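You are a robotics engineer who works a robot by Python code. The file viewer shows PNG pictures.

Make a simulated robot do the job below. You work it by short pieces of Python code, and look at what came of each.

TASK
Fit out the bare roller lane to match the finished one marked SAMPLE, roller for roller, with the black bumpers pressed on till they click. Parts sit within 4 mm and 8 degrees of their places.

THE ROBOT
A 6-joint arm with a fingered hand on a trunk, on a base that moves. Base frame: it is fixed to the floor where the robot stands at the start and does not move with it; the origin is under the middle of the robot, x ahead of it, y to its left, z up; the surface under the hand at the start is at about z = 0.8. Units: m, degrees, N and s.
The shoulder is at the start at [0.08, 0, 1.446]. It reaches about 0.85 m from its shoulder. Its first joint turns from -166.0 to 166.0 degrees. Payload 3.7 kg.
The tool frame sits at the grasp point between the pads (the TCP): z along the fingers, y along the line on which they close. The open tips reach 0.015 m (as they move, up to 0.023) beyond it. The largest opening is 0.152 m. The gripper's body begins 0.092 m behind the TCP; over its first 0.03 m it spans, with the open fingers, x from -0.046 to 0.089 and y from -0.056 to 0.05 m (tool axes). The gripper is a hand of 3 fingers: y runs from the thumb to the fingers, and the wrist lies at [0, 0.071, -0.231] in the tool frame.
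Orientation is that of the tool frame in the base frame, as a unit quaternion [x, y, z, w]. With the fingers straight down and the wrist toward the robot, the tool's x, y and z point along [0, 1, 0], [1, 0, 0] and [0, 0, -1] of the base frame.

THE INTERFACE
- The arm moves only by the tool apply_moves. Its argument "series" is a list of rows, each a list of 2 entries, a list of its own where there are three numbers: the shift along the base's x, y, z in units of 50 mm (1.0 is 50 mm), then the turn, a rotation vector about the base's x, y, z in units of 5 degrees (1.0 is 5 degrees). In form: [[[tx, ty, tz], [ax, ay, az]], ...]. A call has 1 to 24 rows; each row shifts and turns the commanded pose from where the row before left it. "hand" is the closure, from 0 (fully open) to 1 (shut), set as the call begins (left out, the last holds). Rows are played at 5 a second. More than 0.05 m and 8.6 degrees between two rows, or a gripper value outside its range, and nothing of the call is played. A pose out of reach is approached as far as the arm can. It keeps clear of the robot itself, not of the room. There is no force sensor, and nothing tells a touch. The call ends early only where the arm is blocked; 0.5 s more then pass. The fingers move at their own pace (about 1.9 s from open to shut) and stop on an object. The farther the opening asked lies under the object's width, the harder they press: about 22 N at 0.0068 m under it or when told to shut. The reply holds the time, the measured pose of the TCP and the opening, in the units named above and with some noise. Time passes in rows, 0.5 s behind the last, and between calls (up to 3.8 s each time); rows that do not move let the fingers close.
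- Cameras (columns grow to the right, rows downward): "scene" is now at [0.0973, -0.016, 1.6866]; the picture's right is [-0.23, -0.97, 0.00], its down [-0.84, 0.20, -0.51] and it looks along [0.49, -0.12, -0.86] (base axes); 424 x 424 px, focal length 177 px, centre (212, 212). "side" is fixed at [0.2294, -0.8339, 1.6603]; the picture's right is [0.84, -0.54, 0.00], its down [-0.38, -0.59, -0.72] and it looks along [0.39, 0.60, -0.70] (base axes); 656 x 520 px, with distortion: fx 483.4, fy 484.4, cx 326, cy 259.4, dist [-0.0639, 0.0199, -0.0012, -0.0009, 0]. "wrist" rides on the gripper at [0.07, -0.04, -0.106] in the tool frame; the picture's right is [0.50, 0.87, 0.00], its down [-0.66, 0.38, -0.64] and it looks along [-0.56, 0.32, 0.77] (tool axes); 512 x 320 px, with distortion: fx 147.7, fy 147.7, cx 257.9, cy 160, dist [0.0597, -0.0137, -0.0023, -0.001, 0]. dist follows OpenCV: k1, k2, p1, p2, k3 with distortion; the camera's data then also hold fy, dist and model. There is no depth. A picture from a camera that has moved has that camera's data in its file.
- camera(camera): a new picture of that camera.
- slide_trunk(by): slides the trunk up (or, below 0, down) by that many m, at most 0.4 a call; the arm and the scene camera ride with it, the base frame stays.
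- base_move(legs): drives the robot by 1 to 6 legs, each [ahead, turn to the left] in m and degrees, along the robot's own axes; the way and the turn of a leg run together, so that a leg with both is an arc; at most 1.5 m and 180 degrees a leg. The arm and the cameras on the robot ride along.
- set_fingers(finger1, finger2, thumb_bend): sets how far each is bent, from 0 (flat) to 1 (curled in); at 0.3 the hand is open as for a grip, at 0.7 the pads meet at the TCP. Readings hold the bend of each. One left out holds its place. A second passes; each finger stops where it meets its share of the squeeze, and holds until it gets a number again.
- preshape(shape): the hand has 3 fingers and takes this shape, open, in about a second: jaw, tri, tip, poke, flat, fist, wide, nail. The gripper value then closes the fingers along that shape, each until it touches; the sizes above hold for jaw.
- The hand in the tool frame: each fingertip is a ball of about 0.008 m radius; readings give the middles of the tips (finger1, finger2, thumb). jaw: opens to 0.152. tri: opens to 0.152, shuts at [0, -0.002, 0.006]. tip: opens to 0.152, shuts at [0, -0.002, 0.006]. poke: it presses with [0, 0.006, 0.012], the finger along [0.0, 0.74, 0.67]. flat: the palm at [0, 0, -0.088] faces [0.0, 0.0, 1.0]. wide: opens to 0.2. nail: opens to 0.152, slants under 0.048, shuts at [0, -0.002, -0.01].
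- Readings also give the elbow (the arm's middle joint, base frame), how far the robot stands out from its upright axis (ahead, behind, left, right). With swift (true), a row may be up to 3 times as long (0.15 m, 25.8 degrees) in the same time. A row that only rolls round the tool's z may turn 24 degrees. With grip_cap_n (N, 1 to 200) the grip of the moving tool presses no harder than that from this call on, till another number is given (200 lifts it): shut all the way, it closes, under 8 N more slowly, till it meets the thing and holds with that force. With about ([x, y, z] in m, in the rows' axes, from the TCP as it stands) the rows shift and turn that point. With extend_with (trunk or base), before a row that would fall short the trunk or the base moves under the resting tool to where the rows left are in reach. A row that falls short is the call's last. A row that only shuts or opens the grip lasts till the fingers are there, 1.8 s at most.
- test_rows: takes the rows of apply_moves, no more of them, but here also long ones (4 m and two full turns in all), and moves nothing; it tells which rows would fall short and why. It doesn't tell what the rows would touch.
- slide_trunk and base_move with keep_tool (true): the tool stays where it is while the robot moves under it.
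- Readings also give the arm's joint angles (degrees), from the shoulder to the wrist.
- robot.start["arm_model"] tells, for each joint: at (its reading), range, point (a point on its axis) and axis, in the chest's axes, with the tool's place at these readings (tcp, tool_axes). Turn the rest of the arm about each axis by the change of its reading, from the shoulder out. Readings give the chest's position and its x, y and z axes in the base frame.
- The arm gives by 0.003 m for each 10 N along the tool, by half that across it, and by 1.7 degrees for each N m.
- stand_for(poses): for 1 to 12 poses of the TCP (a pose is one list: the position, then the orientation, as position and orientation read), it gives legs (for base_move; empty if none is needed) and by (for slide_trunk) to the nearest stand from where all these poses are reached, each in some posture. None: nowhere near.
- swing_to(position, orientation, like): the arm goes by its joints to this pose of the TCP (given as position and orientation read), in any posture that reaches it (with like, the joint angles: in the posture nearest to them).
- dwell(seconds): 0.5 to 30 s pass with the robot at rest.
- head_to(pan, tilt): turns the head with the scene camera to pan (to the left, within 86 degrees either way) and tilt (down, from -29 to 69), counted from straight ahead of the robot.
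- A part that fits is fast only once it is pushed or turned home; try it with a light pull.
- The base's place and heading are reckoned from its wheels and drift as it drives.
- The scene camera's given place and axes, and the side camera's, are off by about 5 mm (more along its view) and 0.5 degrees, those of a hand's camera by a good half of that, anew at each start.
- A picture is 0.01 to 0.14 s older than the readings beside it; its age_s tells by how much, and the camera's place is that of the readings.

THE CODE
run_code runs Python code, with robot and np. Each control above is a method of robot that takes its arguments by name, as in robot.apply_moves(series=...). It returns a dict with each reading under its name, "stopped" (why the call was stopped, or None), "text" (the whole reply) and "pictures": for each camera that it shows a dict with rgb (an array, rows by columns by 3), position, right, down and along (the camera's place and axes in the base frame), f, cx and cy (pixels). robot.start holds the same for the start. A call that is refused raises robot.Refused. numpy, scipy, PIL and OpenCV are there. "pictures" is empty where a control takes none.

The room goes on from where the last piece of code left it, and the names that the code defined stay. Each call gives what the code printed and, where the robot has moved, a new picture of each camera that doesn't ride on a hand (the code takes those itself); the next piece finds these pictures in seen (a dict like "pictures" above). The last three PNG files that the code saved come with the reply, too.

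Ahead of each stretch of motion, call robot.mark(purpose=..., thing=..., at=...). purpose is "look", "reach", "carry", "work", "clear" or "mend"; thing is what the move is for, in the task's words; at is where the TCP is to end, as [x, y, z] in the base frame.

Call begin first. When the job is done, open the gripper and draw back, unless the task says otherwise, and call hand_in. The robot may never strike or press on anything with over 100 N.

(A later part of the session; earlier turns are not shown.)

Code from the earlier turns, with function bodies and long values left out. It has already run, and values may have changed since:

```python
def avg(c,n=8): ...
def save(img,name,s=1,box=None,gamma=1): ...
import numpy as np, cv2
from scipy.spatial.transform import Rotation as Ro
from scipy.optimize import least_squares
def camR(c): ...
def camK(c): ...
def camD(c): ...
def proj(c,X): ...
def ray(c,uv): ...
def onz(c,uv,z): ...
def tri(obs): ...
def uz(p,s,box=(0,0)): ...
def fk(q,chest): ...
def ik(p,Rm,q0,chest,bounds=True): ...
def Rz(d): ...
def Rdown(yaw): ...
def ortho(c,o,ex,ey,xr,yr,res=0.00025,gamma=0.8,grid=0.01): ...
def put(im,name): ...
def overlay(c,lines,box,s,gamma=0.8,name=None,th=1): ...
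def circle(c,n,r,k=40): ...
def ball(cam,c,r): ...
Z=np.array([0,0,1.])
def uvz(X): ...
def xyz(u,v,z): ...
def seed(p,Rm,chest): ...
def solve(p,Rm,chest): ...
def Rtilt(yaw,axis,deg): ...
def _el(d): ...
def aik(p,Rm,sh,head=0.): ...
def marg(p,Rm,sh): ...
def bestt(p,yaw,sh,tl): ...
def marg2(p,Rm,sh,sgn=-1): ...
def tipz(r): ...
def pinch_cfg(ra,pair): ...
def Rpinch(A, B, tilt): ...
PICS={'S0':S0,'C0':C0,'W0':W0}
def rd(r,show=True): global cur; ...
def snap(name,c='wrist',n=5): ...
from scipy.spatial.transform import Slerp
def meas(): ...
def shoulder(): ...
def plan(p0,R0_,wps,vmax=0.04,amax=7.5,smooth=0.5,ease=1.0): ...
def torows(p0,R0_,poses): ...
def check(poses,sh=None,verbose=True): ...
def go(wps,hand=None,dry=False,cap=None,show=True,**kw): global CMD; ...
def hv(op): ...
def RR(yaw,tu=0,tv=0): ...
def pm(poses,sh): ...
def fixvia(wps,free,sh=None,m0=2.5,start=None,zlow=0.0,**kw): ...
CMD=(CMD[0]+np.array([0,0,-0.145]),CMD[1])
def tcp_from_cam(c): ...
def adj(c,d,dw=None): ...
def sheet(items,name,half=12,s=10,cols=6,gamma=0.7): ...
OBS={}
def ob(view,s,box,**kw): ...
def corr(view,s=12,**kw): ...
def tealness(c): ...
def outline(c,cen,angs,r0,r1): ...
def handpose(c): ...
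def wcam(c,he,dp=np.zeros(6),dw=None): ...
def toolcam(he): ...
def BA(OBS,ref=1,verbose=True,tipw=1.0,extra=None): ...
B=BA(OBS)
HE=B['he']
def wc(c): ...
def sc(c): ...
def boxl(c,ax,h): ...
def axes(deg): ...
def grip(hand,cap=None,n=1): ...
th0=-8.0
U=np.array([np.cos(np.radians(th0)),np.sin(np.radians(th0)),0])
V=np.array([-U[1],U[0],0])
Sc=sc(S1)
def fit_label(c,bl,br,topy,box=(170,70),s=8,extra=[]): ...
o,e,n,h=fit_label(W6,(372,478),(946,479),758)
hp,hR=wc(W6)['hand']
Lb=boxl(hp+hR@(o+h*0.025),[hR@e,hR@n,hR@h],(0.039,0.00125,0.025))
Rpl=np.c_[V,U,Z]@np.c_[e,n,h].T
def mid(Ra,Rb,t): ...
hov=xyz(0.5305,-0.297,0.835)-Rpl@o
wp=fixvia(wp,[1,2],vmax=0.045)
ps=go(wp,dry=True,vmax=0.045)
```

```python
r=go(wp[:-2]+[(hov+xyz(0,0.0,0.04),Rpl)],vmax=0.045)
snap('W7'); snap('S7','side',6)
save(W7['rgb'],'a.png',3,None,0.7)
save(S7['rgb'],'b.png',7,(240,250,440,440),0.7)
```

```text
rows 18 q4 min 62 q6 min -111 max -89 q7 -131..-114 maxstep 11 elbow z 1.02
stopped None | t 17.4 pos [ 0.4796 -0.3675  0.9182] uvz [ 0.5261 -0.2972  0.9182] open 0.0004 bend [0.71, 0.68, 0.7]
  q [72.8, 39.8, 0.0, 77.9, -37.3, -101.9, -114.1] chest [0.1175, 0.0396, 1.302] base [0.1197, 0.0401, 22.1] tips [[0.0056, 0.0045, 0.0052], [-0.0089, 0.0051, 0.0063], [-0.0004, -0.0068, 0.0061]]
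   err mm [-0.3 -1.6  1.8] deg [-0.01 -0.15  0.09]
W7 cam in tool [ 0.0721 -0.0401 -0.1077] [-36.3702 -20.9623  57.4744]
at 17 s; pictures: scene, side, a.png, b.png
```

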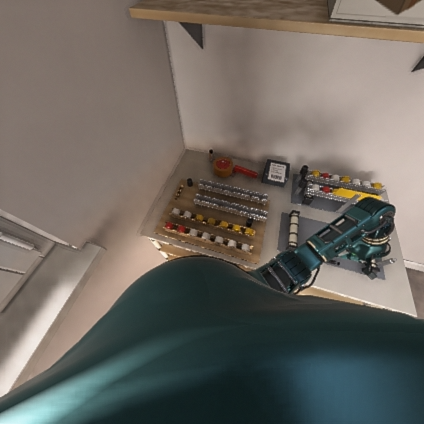

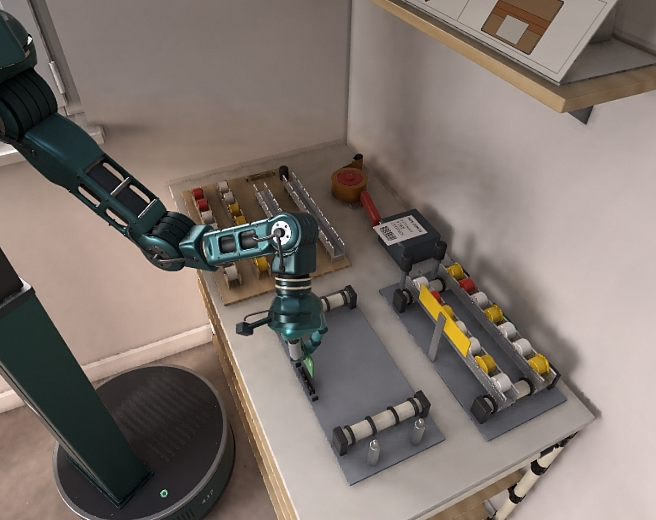

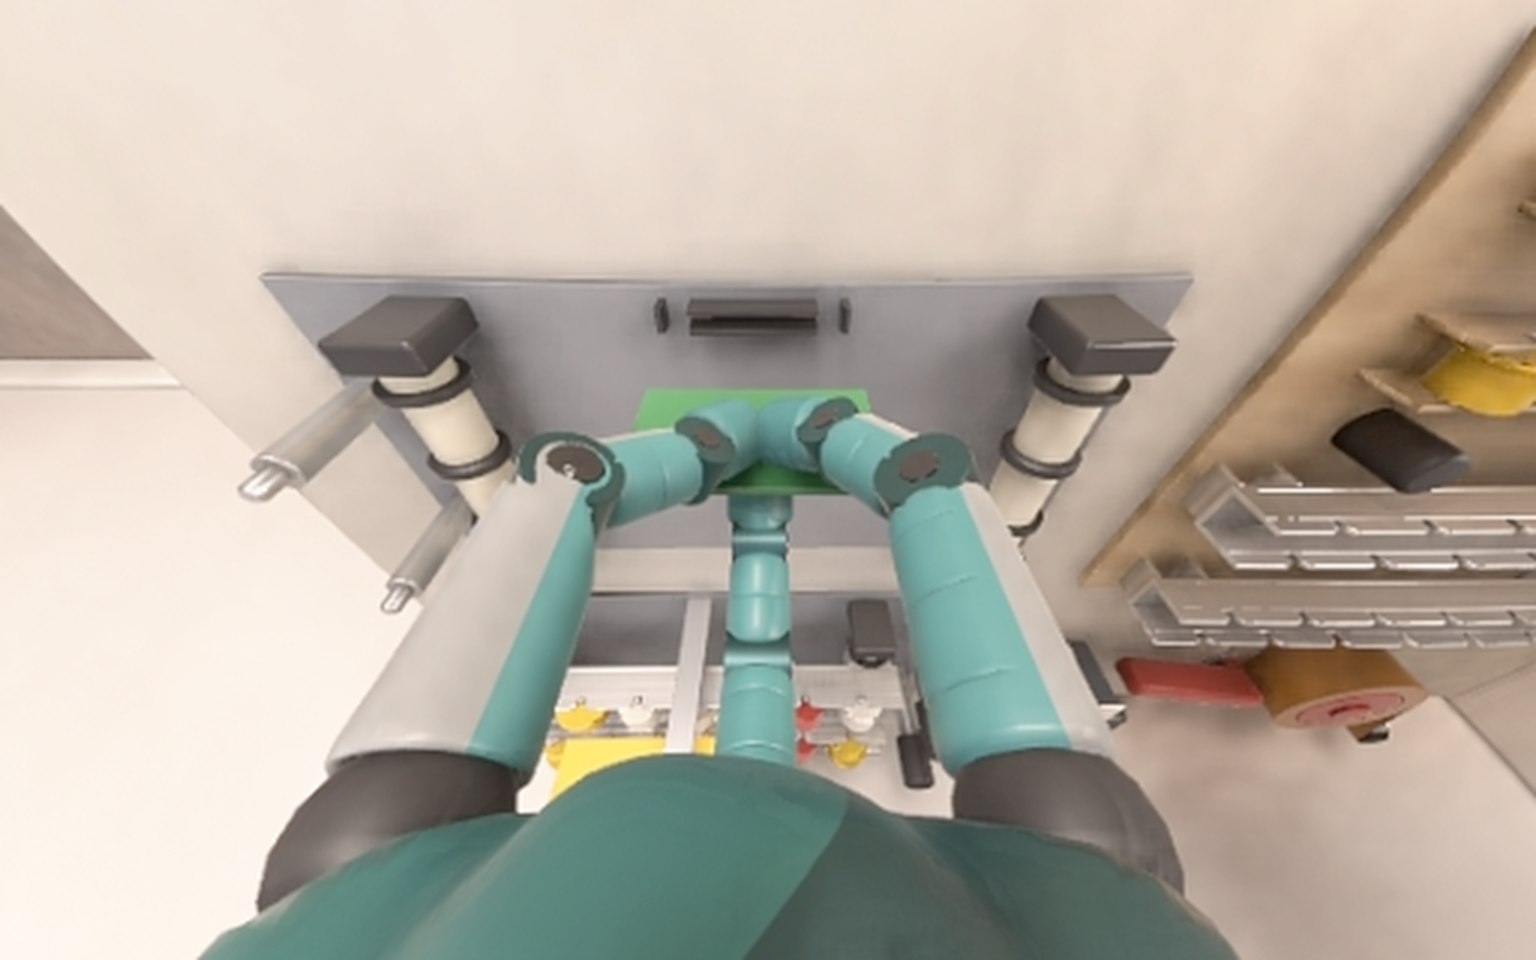

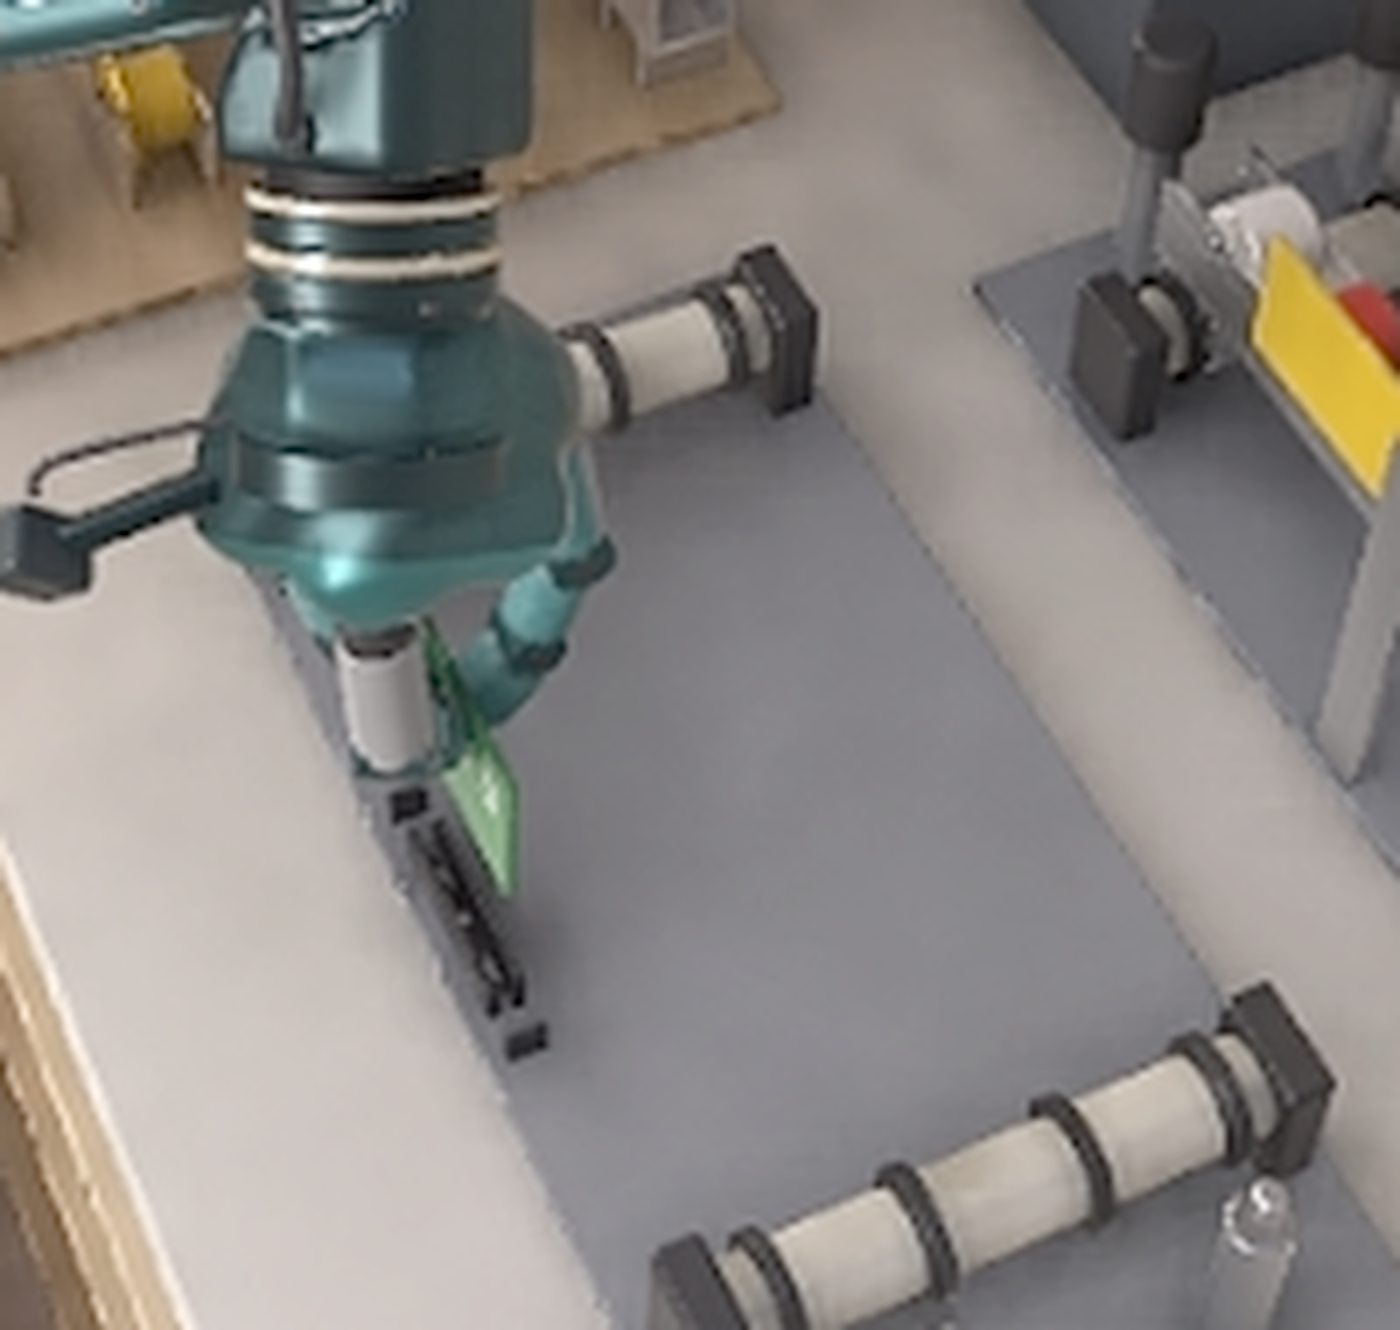

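```python
r=go([(hov+[0,0,-0.005],Rpl)],vmax=0.02)
snap('W8'); snap('S8','side',6)
save(W8['rgb'],'a.png',3,None,0.9)
save(W7['rgb'],'b.png',10,(190,80,320,150),0.7)
save(W8['rgb'],'c.png',10,(190,90,320,160),0.7)
```

```text
rows 4 q4 min 72 q6 min -101 max -95 q7 -113..-109 maxstep 2 elbow z 1.05
stopped None | t 18.6 pos [ 0.4789 -0.3668  0.8711] uvz [ 0.5253 -0.2966  0.8711] open 0.0004 bend [0.71, 0.68, 0.7]
  q [72.8, 36.9, 0.0, 72.4, -36.6, -95.2, -109.2] chest [0.1176, 0.0396, 1.302] base [0.1197, 0.0401, 22.1] tips [[0.0056, 0.0045, 0.0052], [-0.0089, 0.0051, 0.0063], [-0.0007, -0.0057, 0.006]]
   err mm [-1.1 -1.  -0.3] deg [ 0.03 -0.05  0.09]
W8 cam in tool [ 0.0719 -0.0407 -0.1062] [-36.3417 -20.9099  57.4466]
at 19 s; pictures: scene, side, a.png, b.png, c.png
```

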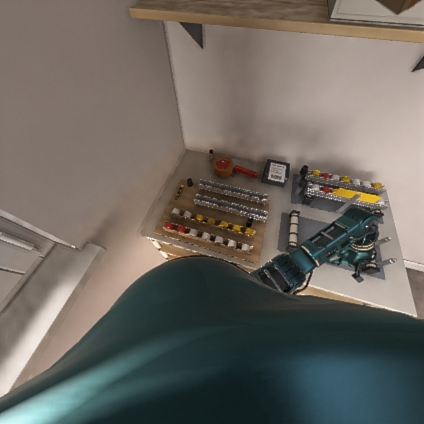

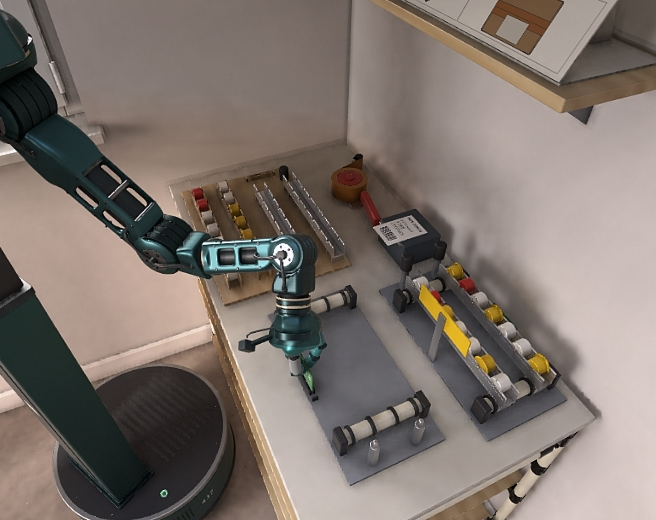

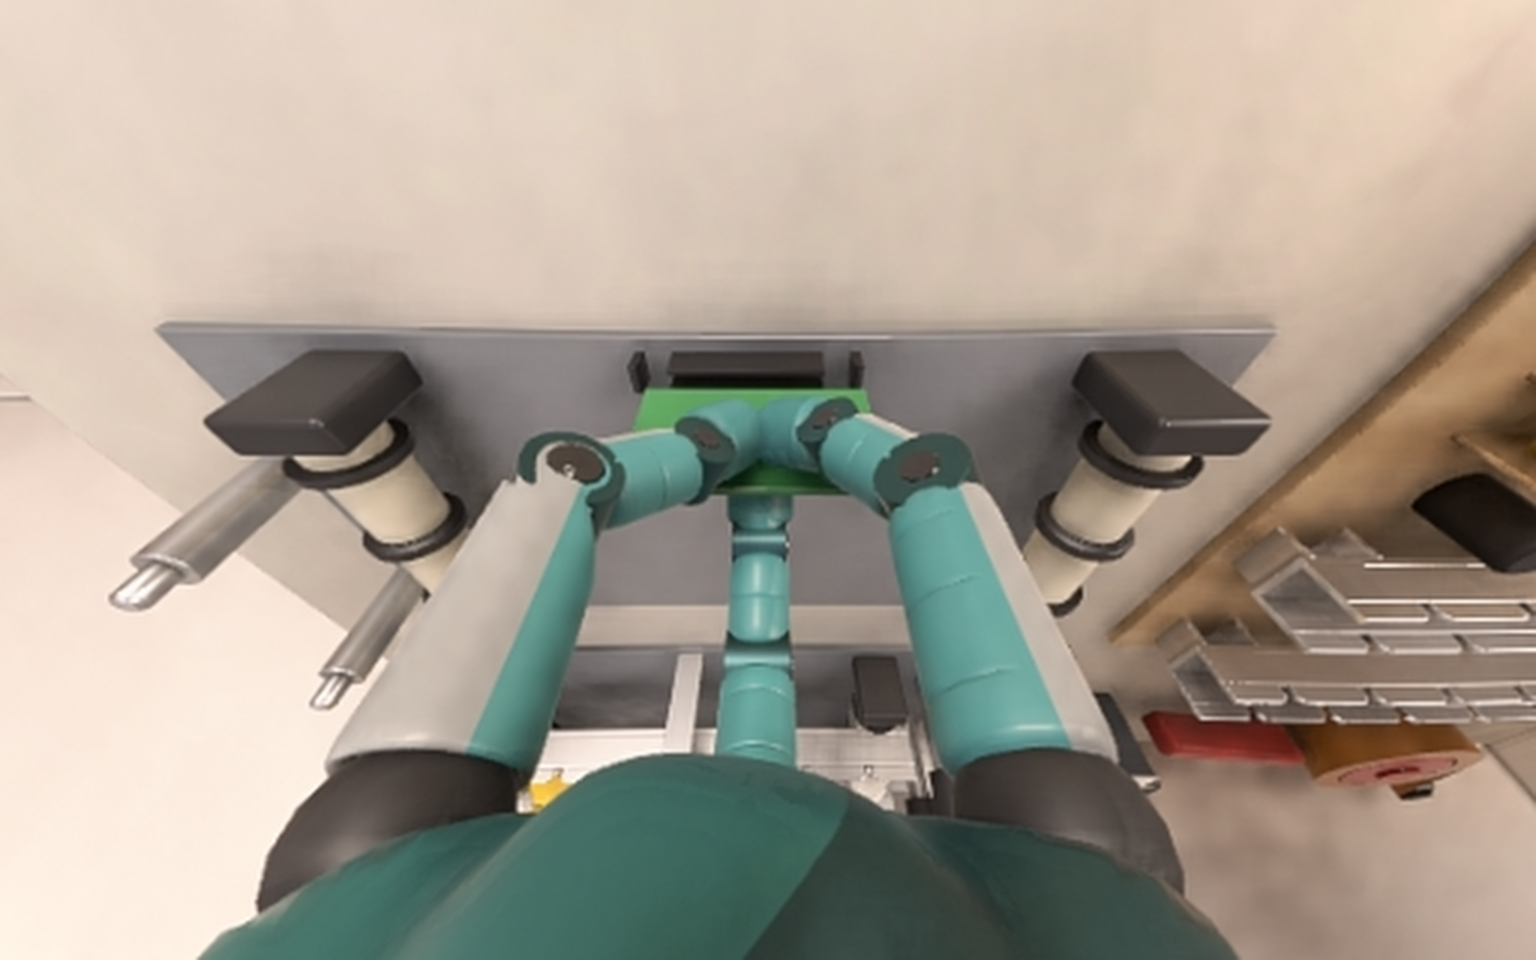

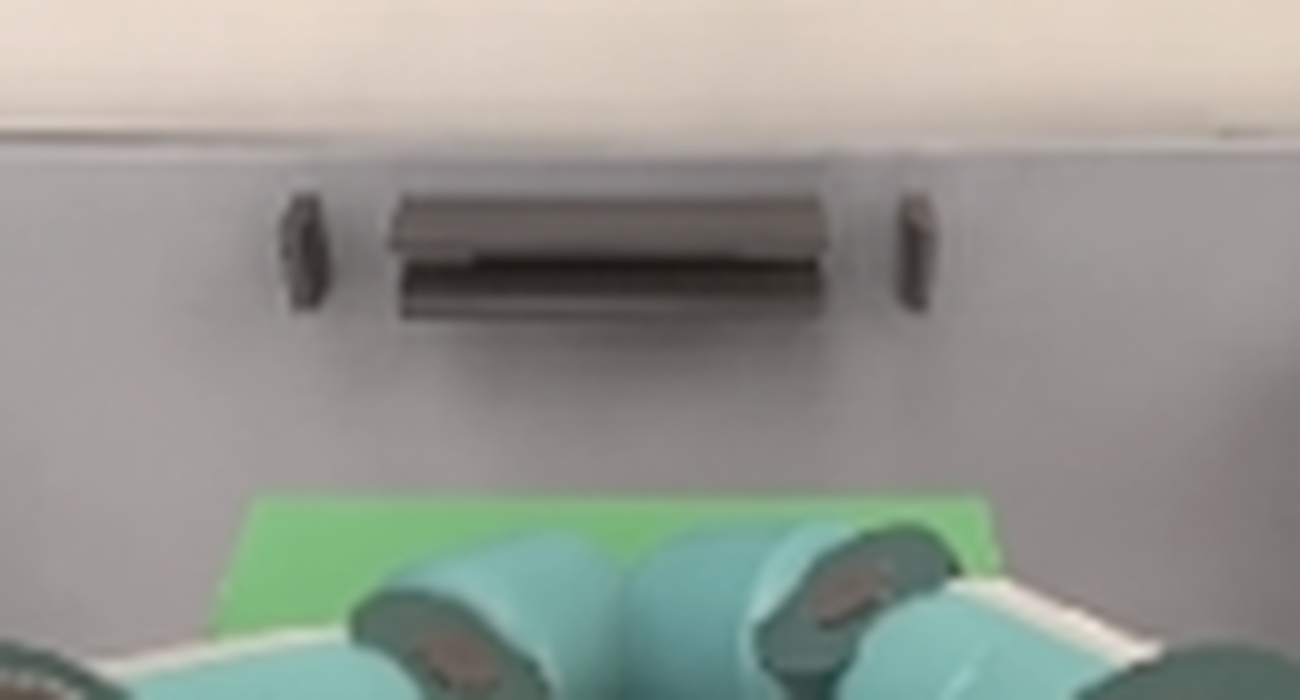

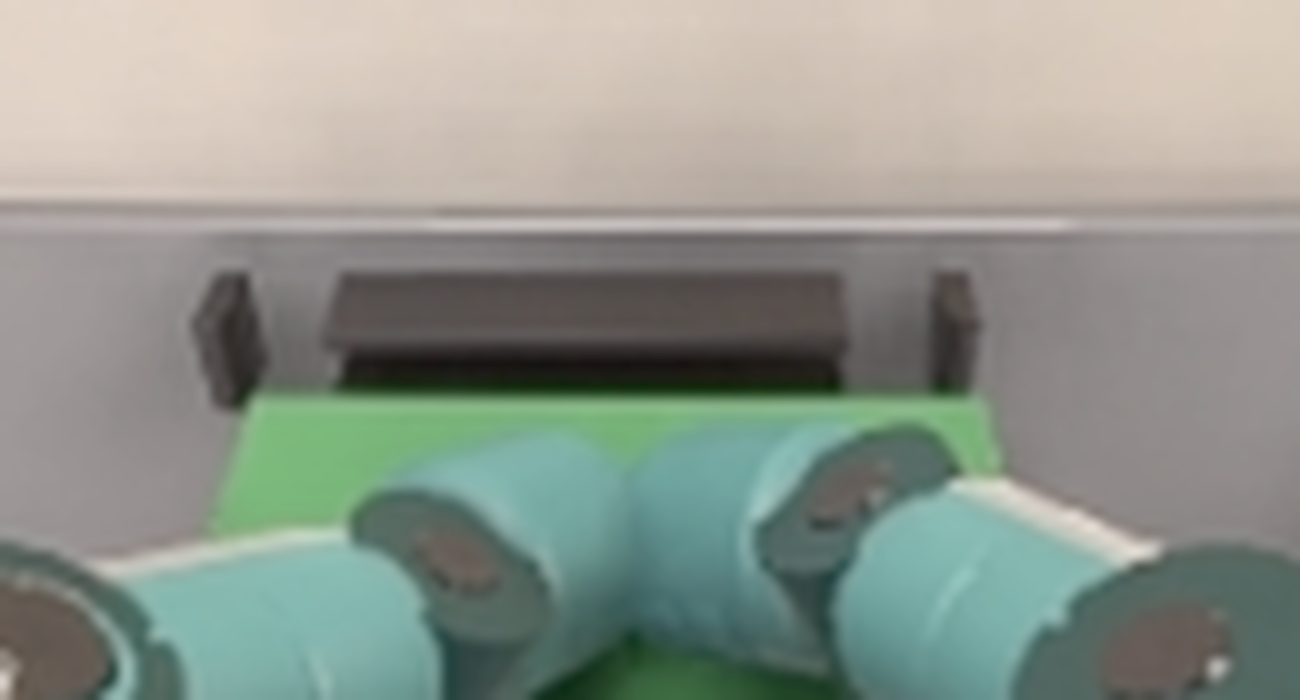

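```python
lib7=r'''
# primitives: (kind, centre, axes(3 rows), half sizes, name, edges?)   cylinders: axis = third row
def Box(c,ax,h,name='',e=True): return ('b',np.asarray(c,float),np.asarray(ax,float),np.asarray(h,float),name,e)
def Cyl(c,ax,r,hl,name='',e=True): return ('c',np.asarray(c,float),np.asarray(ax,float),np.array([r,r,hl]),name,e)
def pack(pr):
    return np.array([p[1] for p in pr]),np.array([p[2].T*p[3] for p in pr])
def occl(pr,o,X,eps=0.0006):
    d=X-o; L=np.linalg.norm(d,axis=1); hid=np.zeros(len(X),bool)
    for k,c,ax,h,nm,e in pr:
        hh=np.maximum(h-0.00015,1e-4); oo=ax@(o-c)/hh; dd=d@ax.T/hh
        with np.errstate(all='ignore'):
            t1=(-1-oo)/dd; t2=(1-oo)/dd; lo=np.minimum(t1,t2); hi=np.maximum(t1,t2)
            if k=='b': a=lo.max(1); b=hi.min(1)
            else:
                A=(dd[:,:2]**2).sum(1); Bq=dd[:,:2]@oo[:2]; Cq=oo[:2]@oo[:2]-1; D=Bq*Bq-A*Cq; s=np.sqrt(D)
                a=np.maximum((-Bq-s)/A,lo[:,2]); b=np.minimum((-Bq+s)/A,hi[:,2]); a[~(D>0)]=np.inf
        hid|=(a<b)&(a<1-eps/L)&(b>0)
    return hid
FD=np.array([[0.866,0.5,0],[-0.866,0.5,0],[0,-1.,0]])
def handmask(c):
    if 'mask' in c: return c['mask']
    m=(tealness(c)>0.10)&(c['rgb'][...,2].astype(int)>0.72*c['rgb'][...,1])
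    m=cv2.morphologyEx(m.astype(np.uint8),cv2.MORPH_OPEN,np.ones((2,2),np.uint8))
    if c['rgb'].shape[1]==512:
        tc=toolcam(HE); m[252:,65:415]=1
        for d,t in zip(FD,c['tips']):
            t=np.array(t); r=t@d; kn=d*(0.046+0.40*r)+[0,0,-0.031]; bs_=d*0.045+[0,0,-0.085]
            for a,b,r0,r1 in ((bs_,kn,0.0145,0.0135),(kn,t,0.0125,0.0095)):
                for s in np.linspace(0,1,14):
                    pp=proj(tc,ball(tc,a+(b-a)*s,r0+(r1-r0)*s)); pp=pp[np.isfinite(pp).all(1)]
                    if len(pp)>3: cv2.fillConvexPoly(m,cv2.convexHull(pp.round().astype(np.int32)),1)
    else:
        m=cv2.dilate(m,np.ones((9,9),np.uint8))
    c['mask']=cv2.dilate(m,np.ones((5,5),np.uint8))>0
    return c['mask']
def samples(pr,cam,mask=None,step=2.0,only=None,maxd=2.0):
    I=[];Lc=[];Tc=[]; o=cam['position']
    for i,(k,c,ax,h,nm,e) in enumerate(pr):
        if not e or (only and not only(nm)): continue
        dist=np.linalg.norm(c-o)
        if dist-np.linalg.norm(h)>maxd: continue
        ds=step*max(dist,0.1)/cam['f']
        def seg(p0,ai):
            n=int(2*h[ai]/ds)
            if n<1: return
            t=(np.arange(n)+0.5)/n*2-1; l=np.tile(np.array(p0,float),(n,1)); l[:,ai]=t; tt=np.zeros((n,3)); tt[:,ai]=1
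            I.append(np.full(n,i)); Lc.append(l); Tc.append(tt)
        if k=='b':
            for ai in range(3):
                for a in (-1,1):
                    for b in (-1,1):
                        p0=[0,0,0]; p0[(ai+1)%3]=a; p0[(ai+2)%3]=b; seg(p0,ai)
        else:
            n=max(int(2*np.pi*h[0]/ds),4); an=(np.arange(n)+0.5)/n*2*np.pi
            for s in (-1,1):
                I.append(np.full(n,i)); Lc.append(np.c_[np.cos(an),np.sin(an),np.full(n,s)]); Tc.append(np.c_[-np.sin(an),np.cos(an),np.zeros(n)])
            oo=ax@(o-c); rr=np.hypot(oo[0],oo[1])
            if rr>h[0]:
                a0=np.arctan2(oo[1],oo[0]); da=np.arccos(h[0]/rr)
                for s in (-1,1): seg([np.cos(a0+s*da),np.sin(a0+s*da),0],2)
    I=np.concatenate(I); Lc=np.concatenate(Lc); Tc=np.concatenate(Tc)
    Cc,A=pack(pr); X=Cc[I]+np.einsum('nij,nj->ni',A[I],Lc); T=np.einsum('nij,nj->ni',A[I],Tc); T/=np.linalg.norm(T,axis=1,keepdims=True)
    uv=proj(cam,X); Hh,Ww=cam['rgb'].shape[:2]
    ok=np.isfinite(uv).all(1); uv=np.nan_to_num(uv); ok&=(uv[:,0]>3)&(uv[:,0]<Ww-4)&(uv[:,1]>3)&(uv[:,1]<Hh-4)&(np.linalg.norm(X-o,axis=1)<maxd)
    if mask is not None:
        ii=np.where(ok)[0]; ok[ii]=~mask[uv[ii,1].round().astype(int),uv[ii,0].round().astype(int)]
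    I,Lc,X,T,uv=I[ok],Lc[ok],X[ok],T[ok],uv[ok]
    ok=~occl(pr,o,X); I,Lc,X,T,uv=I[ok],Lc[ok],X[ok],T[ok],uv[ok]
    t=proj(cam,X+T*0.0005)-uv; tn=np.linalg.norm(t,axis=1); t/=tn[:,None]
    ok=np.isfinite(tn)&(tn>0.15*0.0005*cam['f']/np.linalg.norm(X-o,axis=1))
    return dict(I=I[ok],L=Lc[ok],X=X[ok],uv=uv[ok],n=np.c_[-t[:,1],t[:,0]][ok])
from scipy.ndimage import gaussian_filter, spline_filter
def grads(c):
    if 'G' not in c:
        im=c['rgb'].astype(np.float32); im=cv2.resize(im,None,fx=3,fy=3,interpolation=cv2.INTER_CUBIC)
        gx=gaussian_filter(im,(1.2,1.2,0),order=(0,1,0))*3; gy=gaussian_filter(im,(1.2,1.2,0),order=(1,0,0))*3
        c['G']=(gx,gy)
    return c['G']
def gmag(c,uv,n):
    gx,gy=grads(c); sh=uv.shape[:-1]
    q=np.nan_to_num((uv+0.5)*3-0.5,nan=-9).astype(np.float32).reshape(-1,uv.shape[-2],2)
    a=cv2.remap(gx,q[...,0],q[...,1],cv2.INTER_LINEAR); b=cv2.remap(gy,q[...,0],q[...,1],cv2.INTER_LINEAR)
    gn=a*n[None,:,0,None]+b*n[None,:,1,None]; gt=-a*n[None,:,1,None]+b*n[None,:,0,None]
    return np.maximum(np.sqrt((gn**2).mean(-1))-0.5*np.sqrt((gt**2).mean(-1)),0).reshape(sh)
def match(c,s,w=1.5,thr=4.0):
    ts=np.arange(-w-0.25,w+0.26,0.125); g=gmag(c,s['uv'][None]+ts[:,None,None]*s['n'][None],s['n'])
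    pk=np.zeros_like(g); pk[1:-1]=((g[1:-1]>=g[:-2])&(g[1:-1]>g[2:]))*g[1:-1]
    sc_=pk*np.exp(-0.5*(ts[:,None]/w)**2); j=sc_.argmax(0); gm=pk[j,np.arange(len(j))]
    ok=gm>thr; o={k:v[ok] for k,v in s.items()}; o['t']=ts[j][ok]; o['m']=o['uv']+o['t'][:,None]*o['n']; o['w']=np.sqrt(np.minimum(gm[ok]/20,1))
    return o
def draw(c,pr,box,s,name=None,mask=None,gamma=0.75,only=None,col=(0,255,0),step=0.6):
    img=overlay(c,[],box,s,gamma); S=samples(pr,c,mask,step=step,only=only)
    for p in (S['uv']-np.array(box[:2])+0.5)*s-0.5:
        x,y=int(round(p[0])),int(round(p[1]))
        if 0<=x<img.shape[1] and 0<=y<img.shape[0]: img[y:y+(2 if s>4 else 1),x:x+(2 if s>4 else 1)]=col
    if name: put(img,name)
    return img
def frame(u,v,z,yaw):
    ax=axes(yaw); o=xyz(u,v,z)*1e-3
    return o,ax,(lambda a,b,c_:o+(a*ax[0]+b*ax[1]+c_*ax[2])*1e-3)
def mm(*a): return np.array(a,float)*1e-3
def AXU(ax): return ax[[1,2,0]]
def m_lane(M):
    o,ax,F=frame(M['lu'],M['lv'],M['lz'],M['lyaw']); pr=[]
    pr.append(Box(F(0,(M['pv0']+M['pv1'])/2,-1.5),ax,mm(M['phw'],(M['pv1']-M['pv0'])/2,1.5),'plate'))
    for s in (-1,1):
        v=s*M['tdv']
        pr.append(Cyl(F(0,v,M['tz']),AXU(ax),M['tr']*1e-3,M['su']*1e-3,'tube'))
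        for t in (-1,1):
            pr.append(Box(F(t*M['su'],v,M['sh']/2),ax,mm(M['st'],M['sw'],M['sh']/2),'support'))
            for q in (-1,1): pr.append(Cyl(F(t*M['ru']+q*M['rg'],v,M['tz']),AXU(ax),M['rr']*1e-3,M['rt']*1e-3,'ring'))
        pr.append(Cyl(F(s*M['pu'],M['pv'],M['ph']/2),ax,M['pr']*1e-3,M['ph']/2e3,'post%d'%s))
        pr.append(Cyl(F(s*M['pu'],M['pv'],(M['ph']+M['nh'])/2),ax,M['nr']*1e-3,(M['nh']-M['ph'])/2e3,'pin%d'%s))
        pr.append(Box(F(M['hu']+s*M['hg'],M['hv'],M['hh']/2),ax,mm(M['ht'],M['hl'],M['hh']/2),'holder'))
        pr.append(Box(F(M['hu'],M['hv']+s*M['hs'],M['hsh']/2),ax,mm(M['hsw'],M['hst'],M['hsh']/2),'hstop'))
    return pr
def m_roller(M,c,ax,kind,name):
    "ax[0]: axle direction; kind 'Y-' / 'Y+' flange side"
    A=AXU(ax); pr=[Cyl(c,A,M['R']*1e-3,M['Rw']*1e-3,name),Cyl(c,A,M['ar']*1e-3,M['al']*1e-3,name+'a')]
    if kind[0]=='Y':
        s=1 if kind[1]=='+' else -1
        pr.append(Cyl(c+s*ax[0]*(M['Rw']-M['ft'])*1e-3,A,M['fR']*1e-3,M['ft']*1e-3,name+'f'))
    return pr
TRAY={(0,k):'W' for k in range(5)}; TRAY.update({(0,5):'R',(0,6):'R',(1,5):'W',(1,6):'W'}); TRAY.update({(1,k):'Y-' for k in range(5)})
def traypos(M,j,k):
    o,ax,F=frame(M['tu'],M['tv'],M['tzz'],M['tyaw']); return F(j*M['trow'],(k-3)*M['tp'],M['taz'])
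def m_tray(M,T=None):
    T=TRAY if T is None else T
    o,ax,F=frame(M['tu'],M['tv'],M['tzz'],M['tyaw']); pr=[]
    pr.append(Box(F((M['bu0']+M['bu1'])/2,(M['bv0']+M['bv1'])/2,-M['bt']/2),ax,mm((M['bu1']-M['bu0'])/2,(M['bv1']-M['bv0'])/2,M['bt']/2),'board'))
    for j in (0,1):
        for s in (-1,1): pr.append(Box(F(j*M['trow']+s*M['twu'],0,M['twh']/2),ax,mm(M['twt'],M['twl'],M['twh']/2),'twall'))
    for (j,k),kind in T.items(): pr+=m_roller(M,traypos(M,j,k),ax,kind,'t%d%d'%(j,k))
    return pr
def m_rail(M,c,ax,name):
    "c: centre of the top plane of the walls"
    F=lambda a,b,c_:c+(a*ax[0]+b*ax[1]+c_*ax[2])*1e-3; pr=[]; H=M['qh']; nd=M['qnd']
    pr.append(Box(F(0,0,-H+1.25),ax,mm(M['qu']+M['qt'],M['ql'],1.25),name+'floor'))
    ed=[-M['ql']]
    for k in range(7): ed+=[(k-3)*M['qp']-M['qnw'],(k-3)*M['qp']+M['qnw']]
    ed.append(M['ql'])
    for s in (-1,1):
        pr.append(Box(F(s*M['qu'],0,-(H+nd)/2),ax,mm(M['qt'],M['ql'],(H-nd)/2),name+'low',False))
        for a,b in zip(ed[::2],ed[1::2]): pr.append(Box(F(s*M['qu'],(a+b)/2,-H/2),ax,mm(M['qt'],(b-a)/2,H/2),name+'wall'))
        for q in (-1,1): pr.append(Box(F(0,s*M['qsv']+q*M['qsg'],-H-M['qsh']/2),ax,mm(M['qsw'],1.25,M['qsh']/2),name+'lug'))
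    return pr
def m_railp(M,n):
    o,ax,F=frame(M[n+'u'],M[n+'v'],M[n+'z'],M[n+'yaw']); return m_rail(M,o,ax,n)
def m_bump(M,n):
    o,ax,F=frame(M[n+'u'],M[n+'v'],M[n+'z'],0); return [Cyl(F(0,0,-M['Bh']/2),ax,M['Br']*1e-3,M['Bh']/2e3,n)]
M=dict(lu=618,lv=-297,lz=803,lyaw=0,pv0=-219,pv1=200,phw=98,tdv=149,tz=26,tr=14,su=82,st=6,sw=17,sh=44,ru=45,rg=21,rr=17.5,rt=2.5,pu=45,pv=-198,ph=66,pr=8,nh=80,nr=4,
 hu=-87.5,hv=0,hg=3.7,ht=1.2,hh=14,hl=28.5,hs=43,hsw=5,hst=1.2,hsh=10,
 tu=477,tv=205,tzz=808,tyaw=0,trow=76.5,tp=58.3,taz=28,bu0=-37.5,bu1=275,bv0=-235,bv1=238.5,bt=5,twu=15,twt=1.3,twl=199,twh=33,
 R=16,Rw=12.5,ar=2.2,al=18,fR=20.5,ft=1.3,
 qh=32,qnd=8,qu=15,qt=1.25,ql=169,qp=46,qnw=3.5,qsv=149,qsg=17,qsh=20,qsw=15,
 Nu=644.7,Nv=147.6,Nz=862,Nyaw=0,Fu=737.5,Fv=159,Fz=861.5,Fyaw=0,
 Br=13,Bh=38,bLu=743.2,bLv=380.7,bLz=846,bRu=602.6,bRv=45.7,bRz=845)
def scene0(M): return m_lane(M)+m_tray(M)+m_railp(M,'N')+m_railp(M,'F')+m_bump(M,'bL')+m_bump(M,'bR')
'''
open('lib7.py','w').write(lib7); exec(lib7)
pr=scene0(M)
draw(wc(W7),pr,(70,60,512,230),3.4,'a.png',handmask(W7))
draw(wc(W3),pr,(110,0,512,140),3.8,'b.png',handmask(W3))
draw(wc(W1),pr,(0,0,400,260),3.8,'c.png',handmask(W1))
```

```text
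at 19 s; pictures: a.png, b.png, c.png
```

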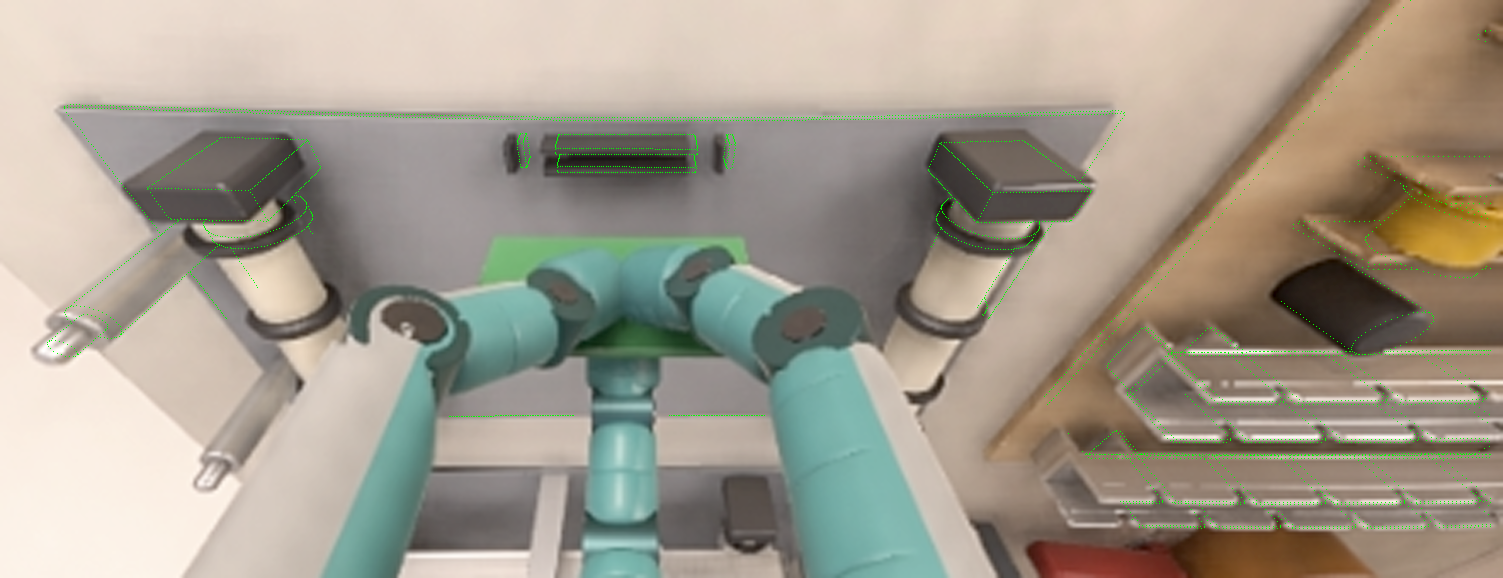

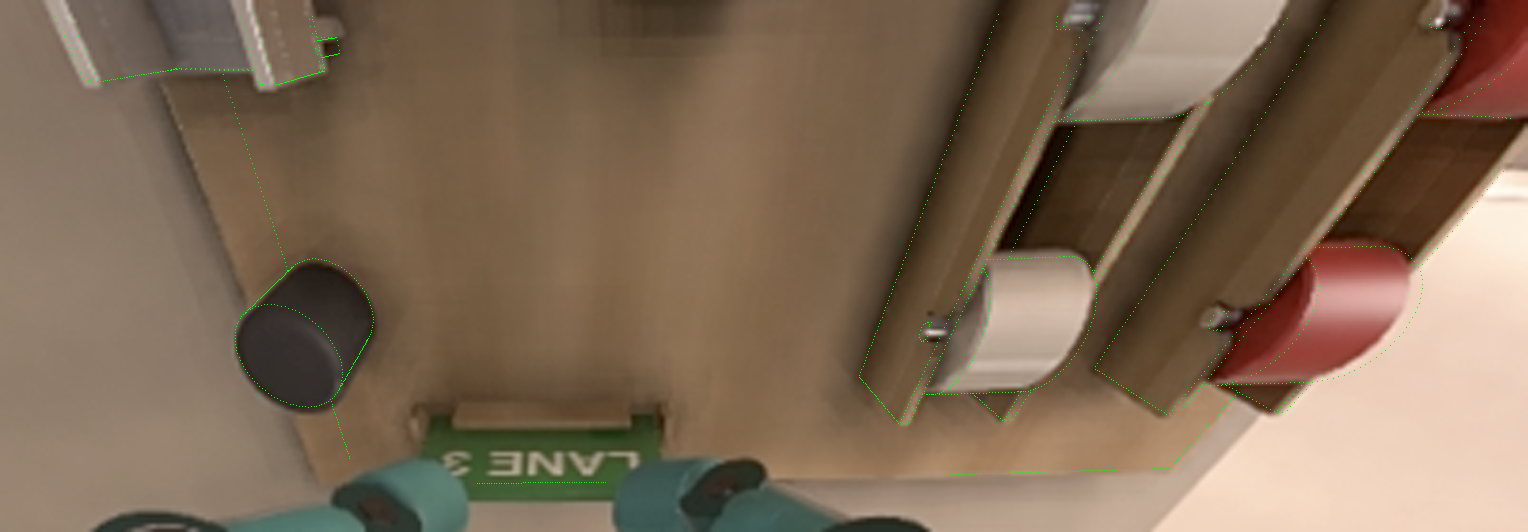

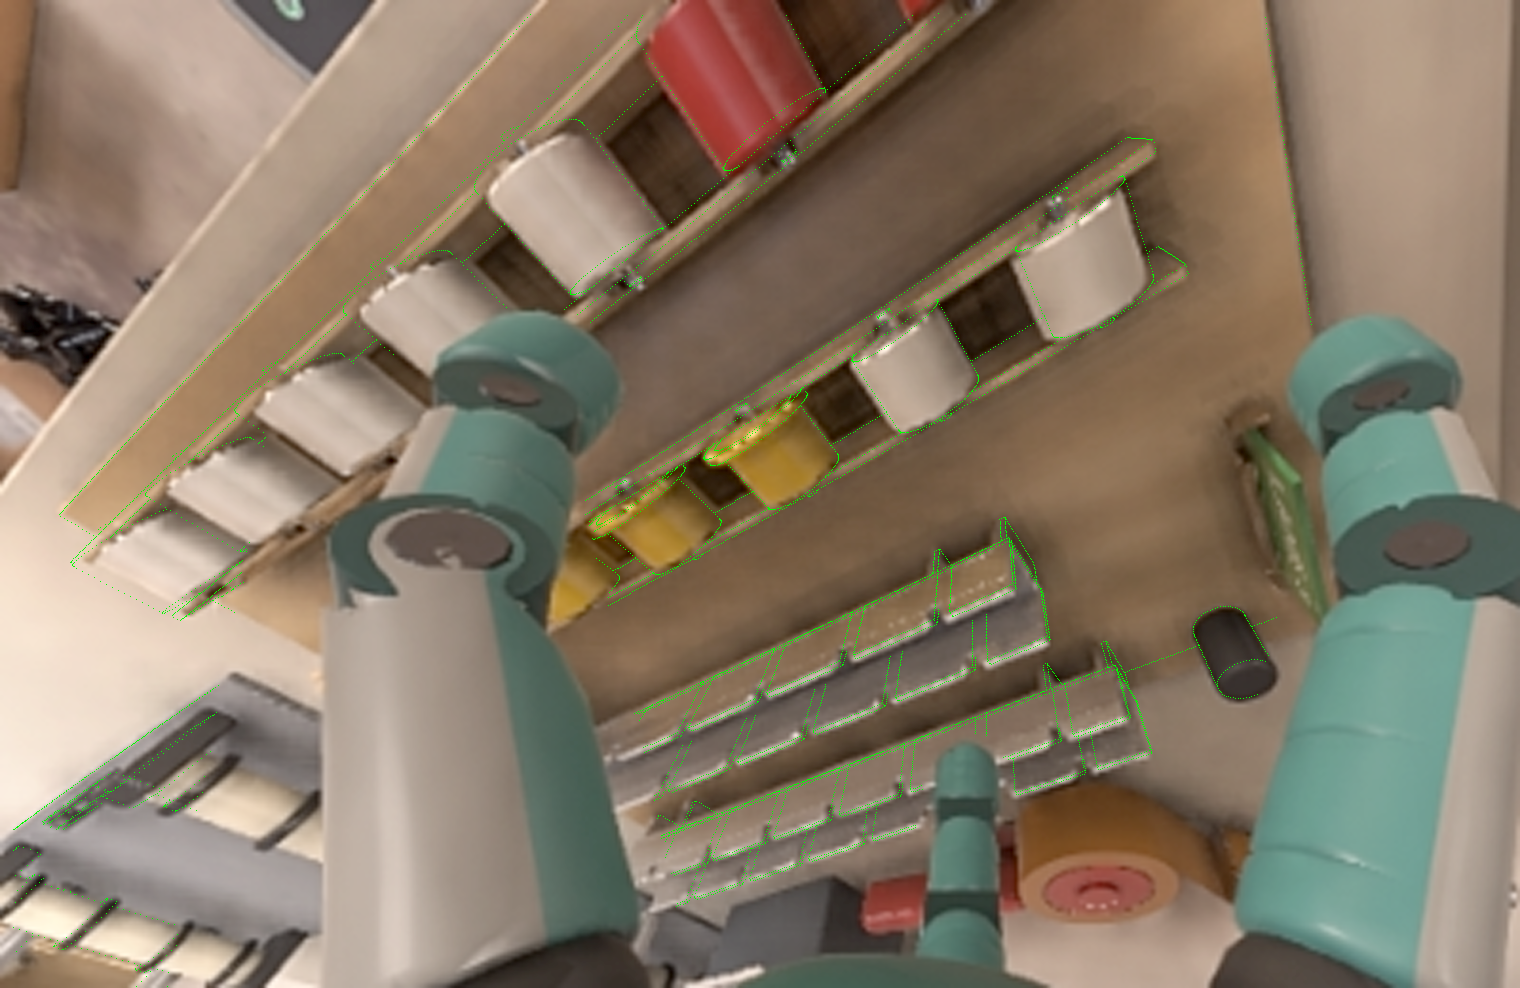

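```python
ob('W7',3,(0,0),plNR=(260,277),plNL=(1193,277),p1=(254,491),p2=(393,605),bR=(1445,470),trFR=(1080,583),NnR=(1268,530),NfR=(1234,566),FnR=(1180,620),FfR=(1153,641))
ob('W8',3,(0,0),plNR=(156,329),plNL=(1276,330),p1=(127,599),p2=(321,702),trFR=(1107,638),NnR=(1350,617),NfR=(1303,647),FnR=(1232,698),FfR=(1197,717))
B=BA(OBS); HE=B['he']; SIDE=B['S']
for k,X in B['X'].items(): print(k,(uvz(X)*1000).round(1),(B['sd'][k]*1000).round(1))
lib8=r'''
def m_rail(M,c,ax,name):
    F=lambda a,b,c_:c+(a*ax[0]+b*ax[1]+c_*ax[2])*1e-3; pr=[]; H=M['qh']; nd=M['qnd']
    pr.append(Box(F(0,0,-H+1.25),ax,mm(M['qu']+M['qt'],M['ql'],1.25),name+'floor'))
    ed=[-M['ql']]
    for k in range(7): ed+=[(k-3)*M['qp']-M['qnw'],(k-3)*M['qp']+M['qnw']]
    ed.append(M['ql'])
    for s in (-1,1):
        pr.append(Box(F(s*M['qu'],0,-(H+nd)/2),ax,mm(M['qt'],M['ql'],(H-nd)/2),name+'low','nz'))
        for a,b in zip(ed[::2],ed[1::2]): pr.append(Box(F(s*M['qu'],(a+b)/2,-nd/2),ax,mm(M['qt'],(b-a)/2,nd/2),name+'wall','nb'))
        for q in (-1,1): pr.append(Box(F(0,s*M['qsv']+q*M['qsg'],-H-M['qsh']/2),ax,mm(M['qsw'],1.25,M['qsh']/2),name+'lug'))
    return pr
_samples0=samples if '_samples0' not in globals() else _samples0
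def samples(pr,cam,mask=None,**kw):
    s=_samples0(pr,cam,mask,**kw); fl=np.array([p[5] if isinstance(p[5],str) else '' for p in pr])[s['I']]
    bad=((fl=='nz')&(s['L'][:,2]==1))|((fl=='nb')&(s['L'][:,2]==-1))
    return {k:v[~bad] for k,v in s.items()}
def camof(v,he=None,sd=None):
    c=PICS[v]; he=HE if he is None else he; sd=SIDE if sd is None else sd
    if v[0]=='S': return adj(c,sd)
    if 'hp' not in c: c['hp']=handpose(c)
    return wcam(c,he,c.get('dp',np.zeros(6)))
def efit(views,scenes,keys,w=1.5,sig={},iters=1,fitcam=True,fitviews=True,maxd=0.5,psig=(0.0008,0.002),verbose=True,step=2.5,only=None):
    "scenes: function(M,view)->primitives"
    global HE,SIDE
    for it in range(iters):
        MT={}
        for v in views:
            c=camof(v); pr=scenes(M,v); grads(PICS[v]); c['G']=PICS[v]['G']
            MT[v]=match(c,samples(pr,c,handmask(PICS[v]),step=step,maxd=maxd if v[0]=='W' else 3,only=only),w)
        wv=[v for v in views if v[0]=='W'] if fitviews else []
        nk=len(keys); us=np.r_[[1e-3]*3,[1e-3]*3]
        x0=np.r_[[M[k] for k in keys],HE/us,SIDE/us,np.concatenate([PICS[v].get('dp',np.zeros(6))/us for v in wv]) if wv else []]
        def resv(v,x,packs):
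            i=wv.index(v) if v in wv else None
            if v[0]=='S': c=adj(PICS[v],x[nk+6:nk+12]*us)
            else: c=wcam(PICS[v],x[nk:nk+6]*us,x[nk+12+6*i:nk+18+6*i]*us if i is not None else PICS[v].get('dp',np.zeros(6)))
            m=MT[v]; Cc,A=packs[v]; X=Cc[m['I']]+np.einsum('nij,nj->ni',A[m['I']],m['L'])
            return np.nan_to_num(((proj(c,X)-m['m'])*m['n']).sum(1))
        def mkp(x):
            MM=dict(M); MM.update(zip(keys,x[:nk])); cache={}; out={}
            for v in views:
                key=scenes.key(v) if hasattr(scenes,'key') else v
                if key not in cache: cache[key]=pack(scenes(MM,v))
                out[v]=cache[key]
            return out
        sg=np.r_[[sig.get(k,3.0) for k in keys],(np.array([1,1,1,3,3,3.]) if fitcam else np.full(6,1e-3)),(np.array([4,4,4,5,5,5.]) if fitcam else np.full(6,1e-3)),np.concatenate([np.r_[[psig[0]*1e3]*3,[psig[1]*1e3]*3]*PICS[v].get('loose',1) for v in wv]) if wv else []]
        xp=x0.copy(); xp[nk+12:]=0
        if fitcam: xp[nk:nk+6]=HE0/us
        x=x0.copy(); P0=mkp(x); off=np.cumsum([0]+[len(MT[v]['I']) for v in views])
        r0=np.concatenate([resv(v,x,P0) for v in views]); Jm=np.zeros((len(r0),len(x)))
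        for j in range(len(x)):
            if sg[j]<2e-3: continue
            xx=x.copy(); xx[j]+=0.05; Pk=mkp(xx) if j<nk else P0
            for a,v in enumerate(views):
                if j>=nk+12 and wv[(j-nk-12)//6]!=v: continue
                Jm[off[a]:off[a+1],j]=(resv(v,xx,Pk)-r0[off[a]:off[a+1]])/0.05
        w0=np.concatenate([MT[v]['w'] for v in views])/1.2
        d=np.zeros(len(x))
        for k in range(8):
            r=r0+Jm@d; ww=w0/np.sqrt(1+(r/(0.35*w))**2)
            Hs=(Jm*ww[:,None]).T@(Jm*ww[:,None])+np.diag(1/sg**2)
            d=-np.linalg.solve(Hs,(Jm*ww[:,None]).T@(r0*ww)+(x-xp)/sg**2)
        x=x+d; sdv=np.sqrt(np.diag(np.linalg.inv(Hs))); r=r0+Jm@d
        M.update({k:float(a) for k,a in zip(keys,x[:nk])})
        if fitcam: HE=x[nk:nk+6]*us; SIDE=x[nk+6:nk+12]*us
        for i,v in enumerate(wv): PICS[v]['dp']=x[nk+12+6*i:nk+18+6*i]*us
    if verbose:
        print(' '.join('%s=%.1f(%.1f)'%(k,M[k],s) if 'yaw' not in k else '%s=%.2f'%(k,M[k]) for k,s in zip(keys,sdv)))
        if fitcam: print('HE',(HE*[1e3,1e3,1e3,57.3,57.3,57.3]).round(2),'SIDE',(SIDE*[1e3,1e3,1e3,57.3,57.3,57.3]).round(2))
        for a,v in enumerate(views):
            dp=PICS[v].get('dp',np.zeros(6)); print(' ',v,off[a+1]-off[a],'med %.2f'%np.median(np.abs(r[off[a]:off[a+1]])),(uvz(dp[:3])*1e3).round(1),(uvz(dp[3:])*57.3).round(2))
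'''
open('lib8.py','w').write(lib8); exec(lib8)
```

```text
he [3.15 0.26 3.8  0.18 0.52 0.09] +- [0.55 0.85 0.92 0.18 0.14 0.1 ] rho [0.0097]
side [12.02 -2.08 -3.18  0.04 -0.48 -0.18]
stand 0 [0.7733 6.0973 0.6649]
C3 rms 0.67 [-1.39 -0.82 -3.37 -0.05 -0.06  0.31] [('NnL', array([-0.8, -1.1]))]
S1 rms 0.65  [('NnR', array([1.2, 1.1])), ('bR', array([-1.6, -0.8]))]
W0 rms 0.28 [ 0.01  0.07  0.37 -0.02 -0.02  0.01] []
W1 rms 0.40 [-0.06  0.59 -0.82  0.01  0.   -0.01] []
W2 rms 0.54 [ 0.2  -0.55  0.58 -0.03  0.03  0.03] [('a16f', array([-0.4, -1.4]))]
W3 rms 0.26 [-0.21 -0.37 -0.08 -0.01 -0.01 -0.02] []
W7 rms 0.47 [ 0.24 -0.01  0.4   0.   -0.02 -0.07] []
W8 rms 0.40 [-0.23  0.31 -0.61  0.    0.01  0.08] []
FfL [752.3 327.9 861.9] [1.  0.6 1.7]
FfR [756.4 -14.1 858.8] [1.5 1.2 1.6]
FnL [723.  327.9 860.8] [0.8 0.6 1.7]
FnR [726.2 -12.8 857.9] [1.4 1.2 1.6]
NfL [660.9 316.2 861.9] [1.2 0.9 1.7]
NfR [661.  -24.2 858.8] [1.1 1.1 1.4]
NnL [630.7 316.4 862.1] [1.1 0.9 1.8]
NnR [631.5 -26.1 858.1] [1.  1.1 1.4]
a16f [494.8 320.9 832.3] [0.7 0.6 1.6]
a17f [494.2 379.8 831.9] [2.1 1.2 2.7]
a26f [570.  321.1 833.8] [1.6 0.6 3.2]
a27f [569.5 379.6 832.5] [1.7 1.4 3.5]
bL [744.  380.9 844.8] [1.  0.7 1.8]
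bR [600.2  44.8 846. ] [1.  1.2 1.5]
labf [717.6 417.7 855.9] [1.2 1.4 2.9]
labn [638.8 415.9 858.1] [0.8 0.7 1.8]
p1 [ 575.2 -501.6  883.2] [1.1 1.6 1.4]
p2 [ 665.5 -500.8  882.3] [1.4 1.6 1.5]
plFL [ 723.  -103.3  795.1] [3.6 3.5 4.3]
plFR [ 719.4 -522.6  804.2] [1.9 1.9 2.7]
plNL [520.2 -99.2 800.4] [0.7 1.1 1.3]
plNR [ 522.5 -522.2  800.6] [1.  1.7 1.8]
t1fL [491.  405.4 837.8] [1.1 1.  1.8]
t1nL [462.1 404.2 840.5] [1.2 0.9 1.7]
t2fL [568.2 403.8 840.2] [0.6 0.6 1.5]
t2nL [538.4 403.6 840.9] [0.6 0.6 1.5]
tbNL [415.4 500.7 800.4] [3.2 3.  3.6]
trFR [767.9 -32.6 800.8] [2.5 2.  2.4]
trNL [438.9 443.9 808.7] [1.2 1.1 1.9]
trNR [438.4 -33.  804.5] [0.9 1.3 1.5]
at 19 s; pictures: none, as the robot has not moved
```

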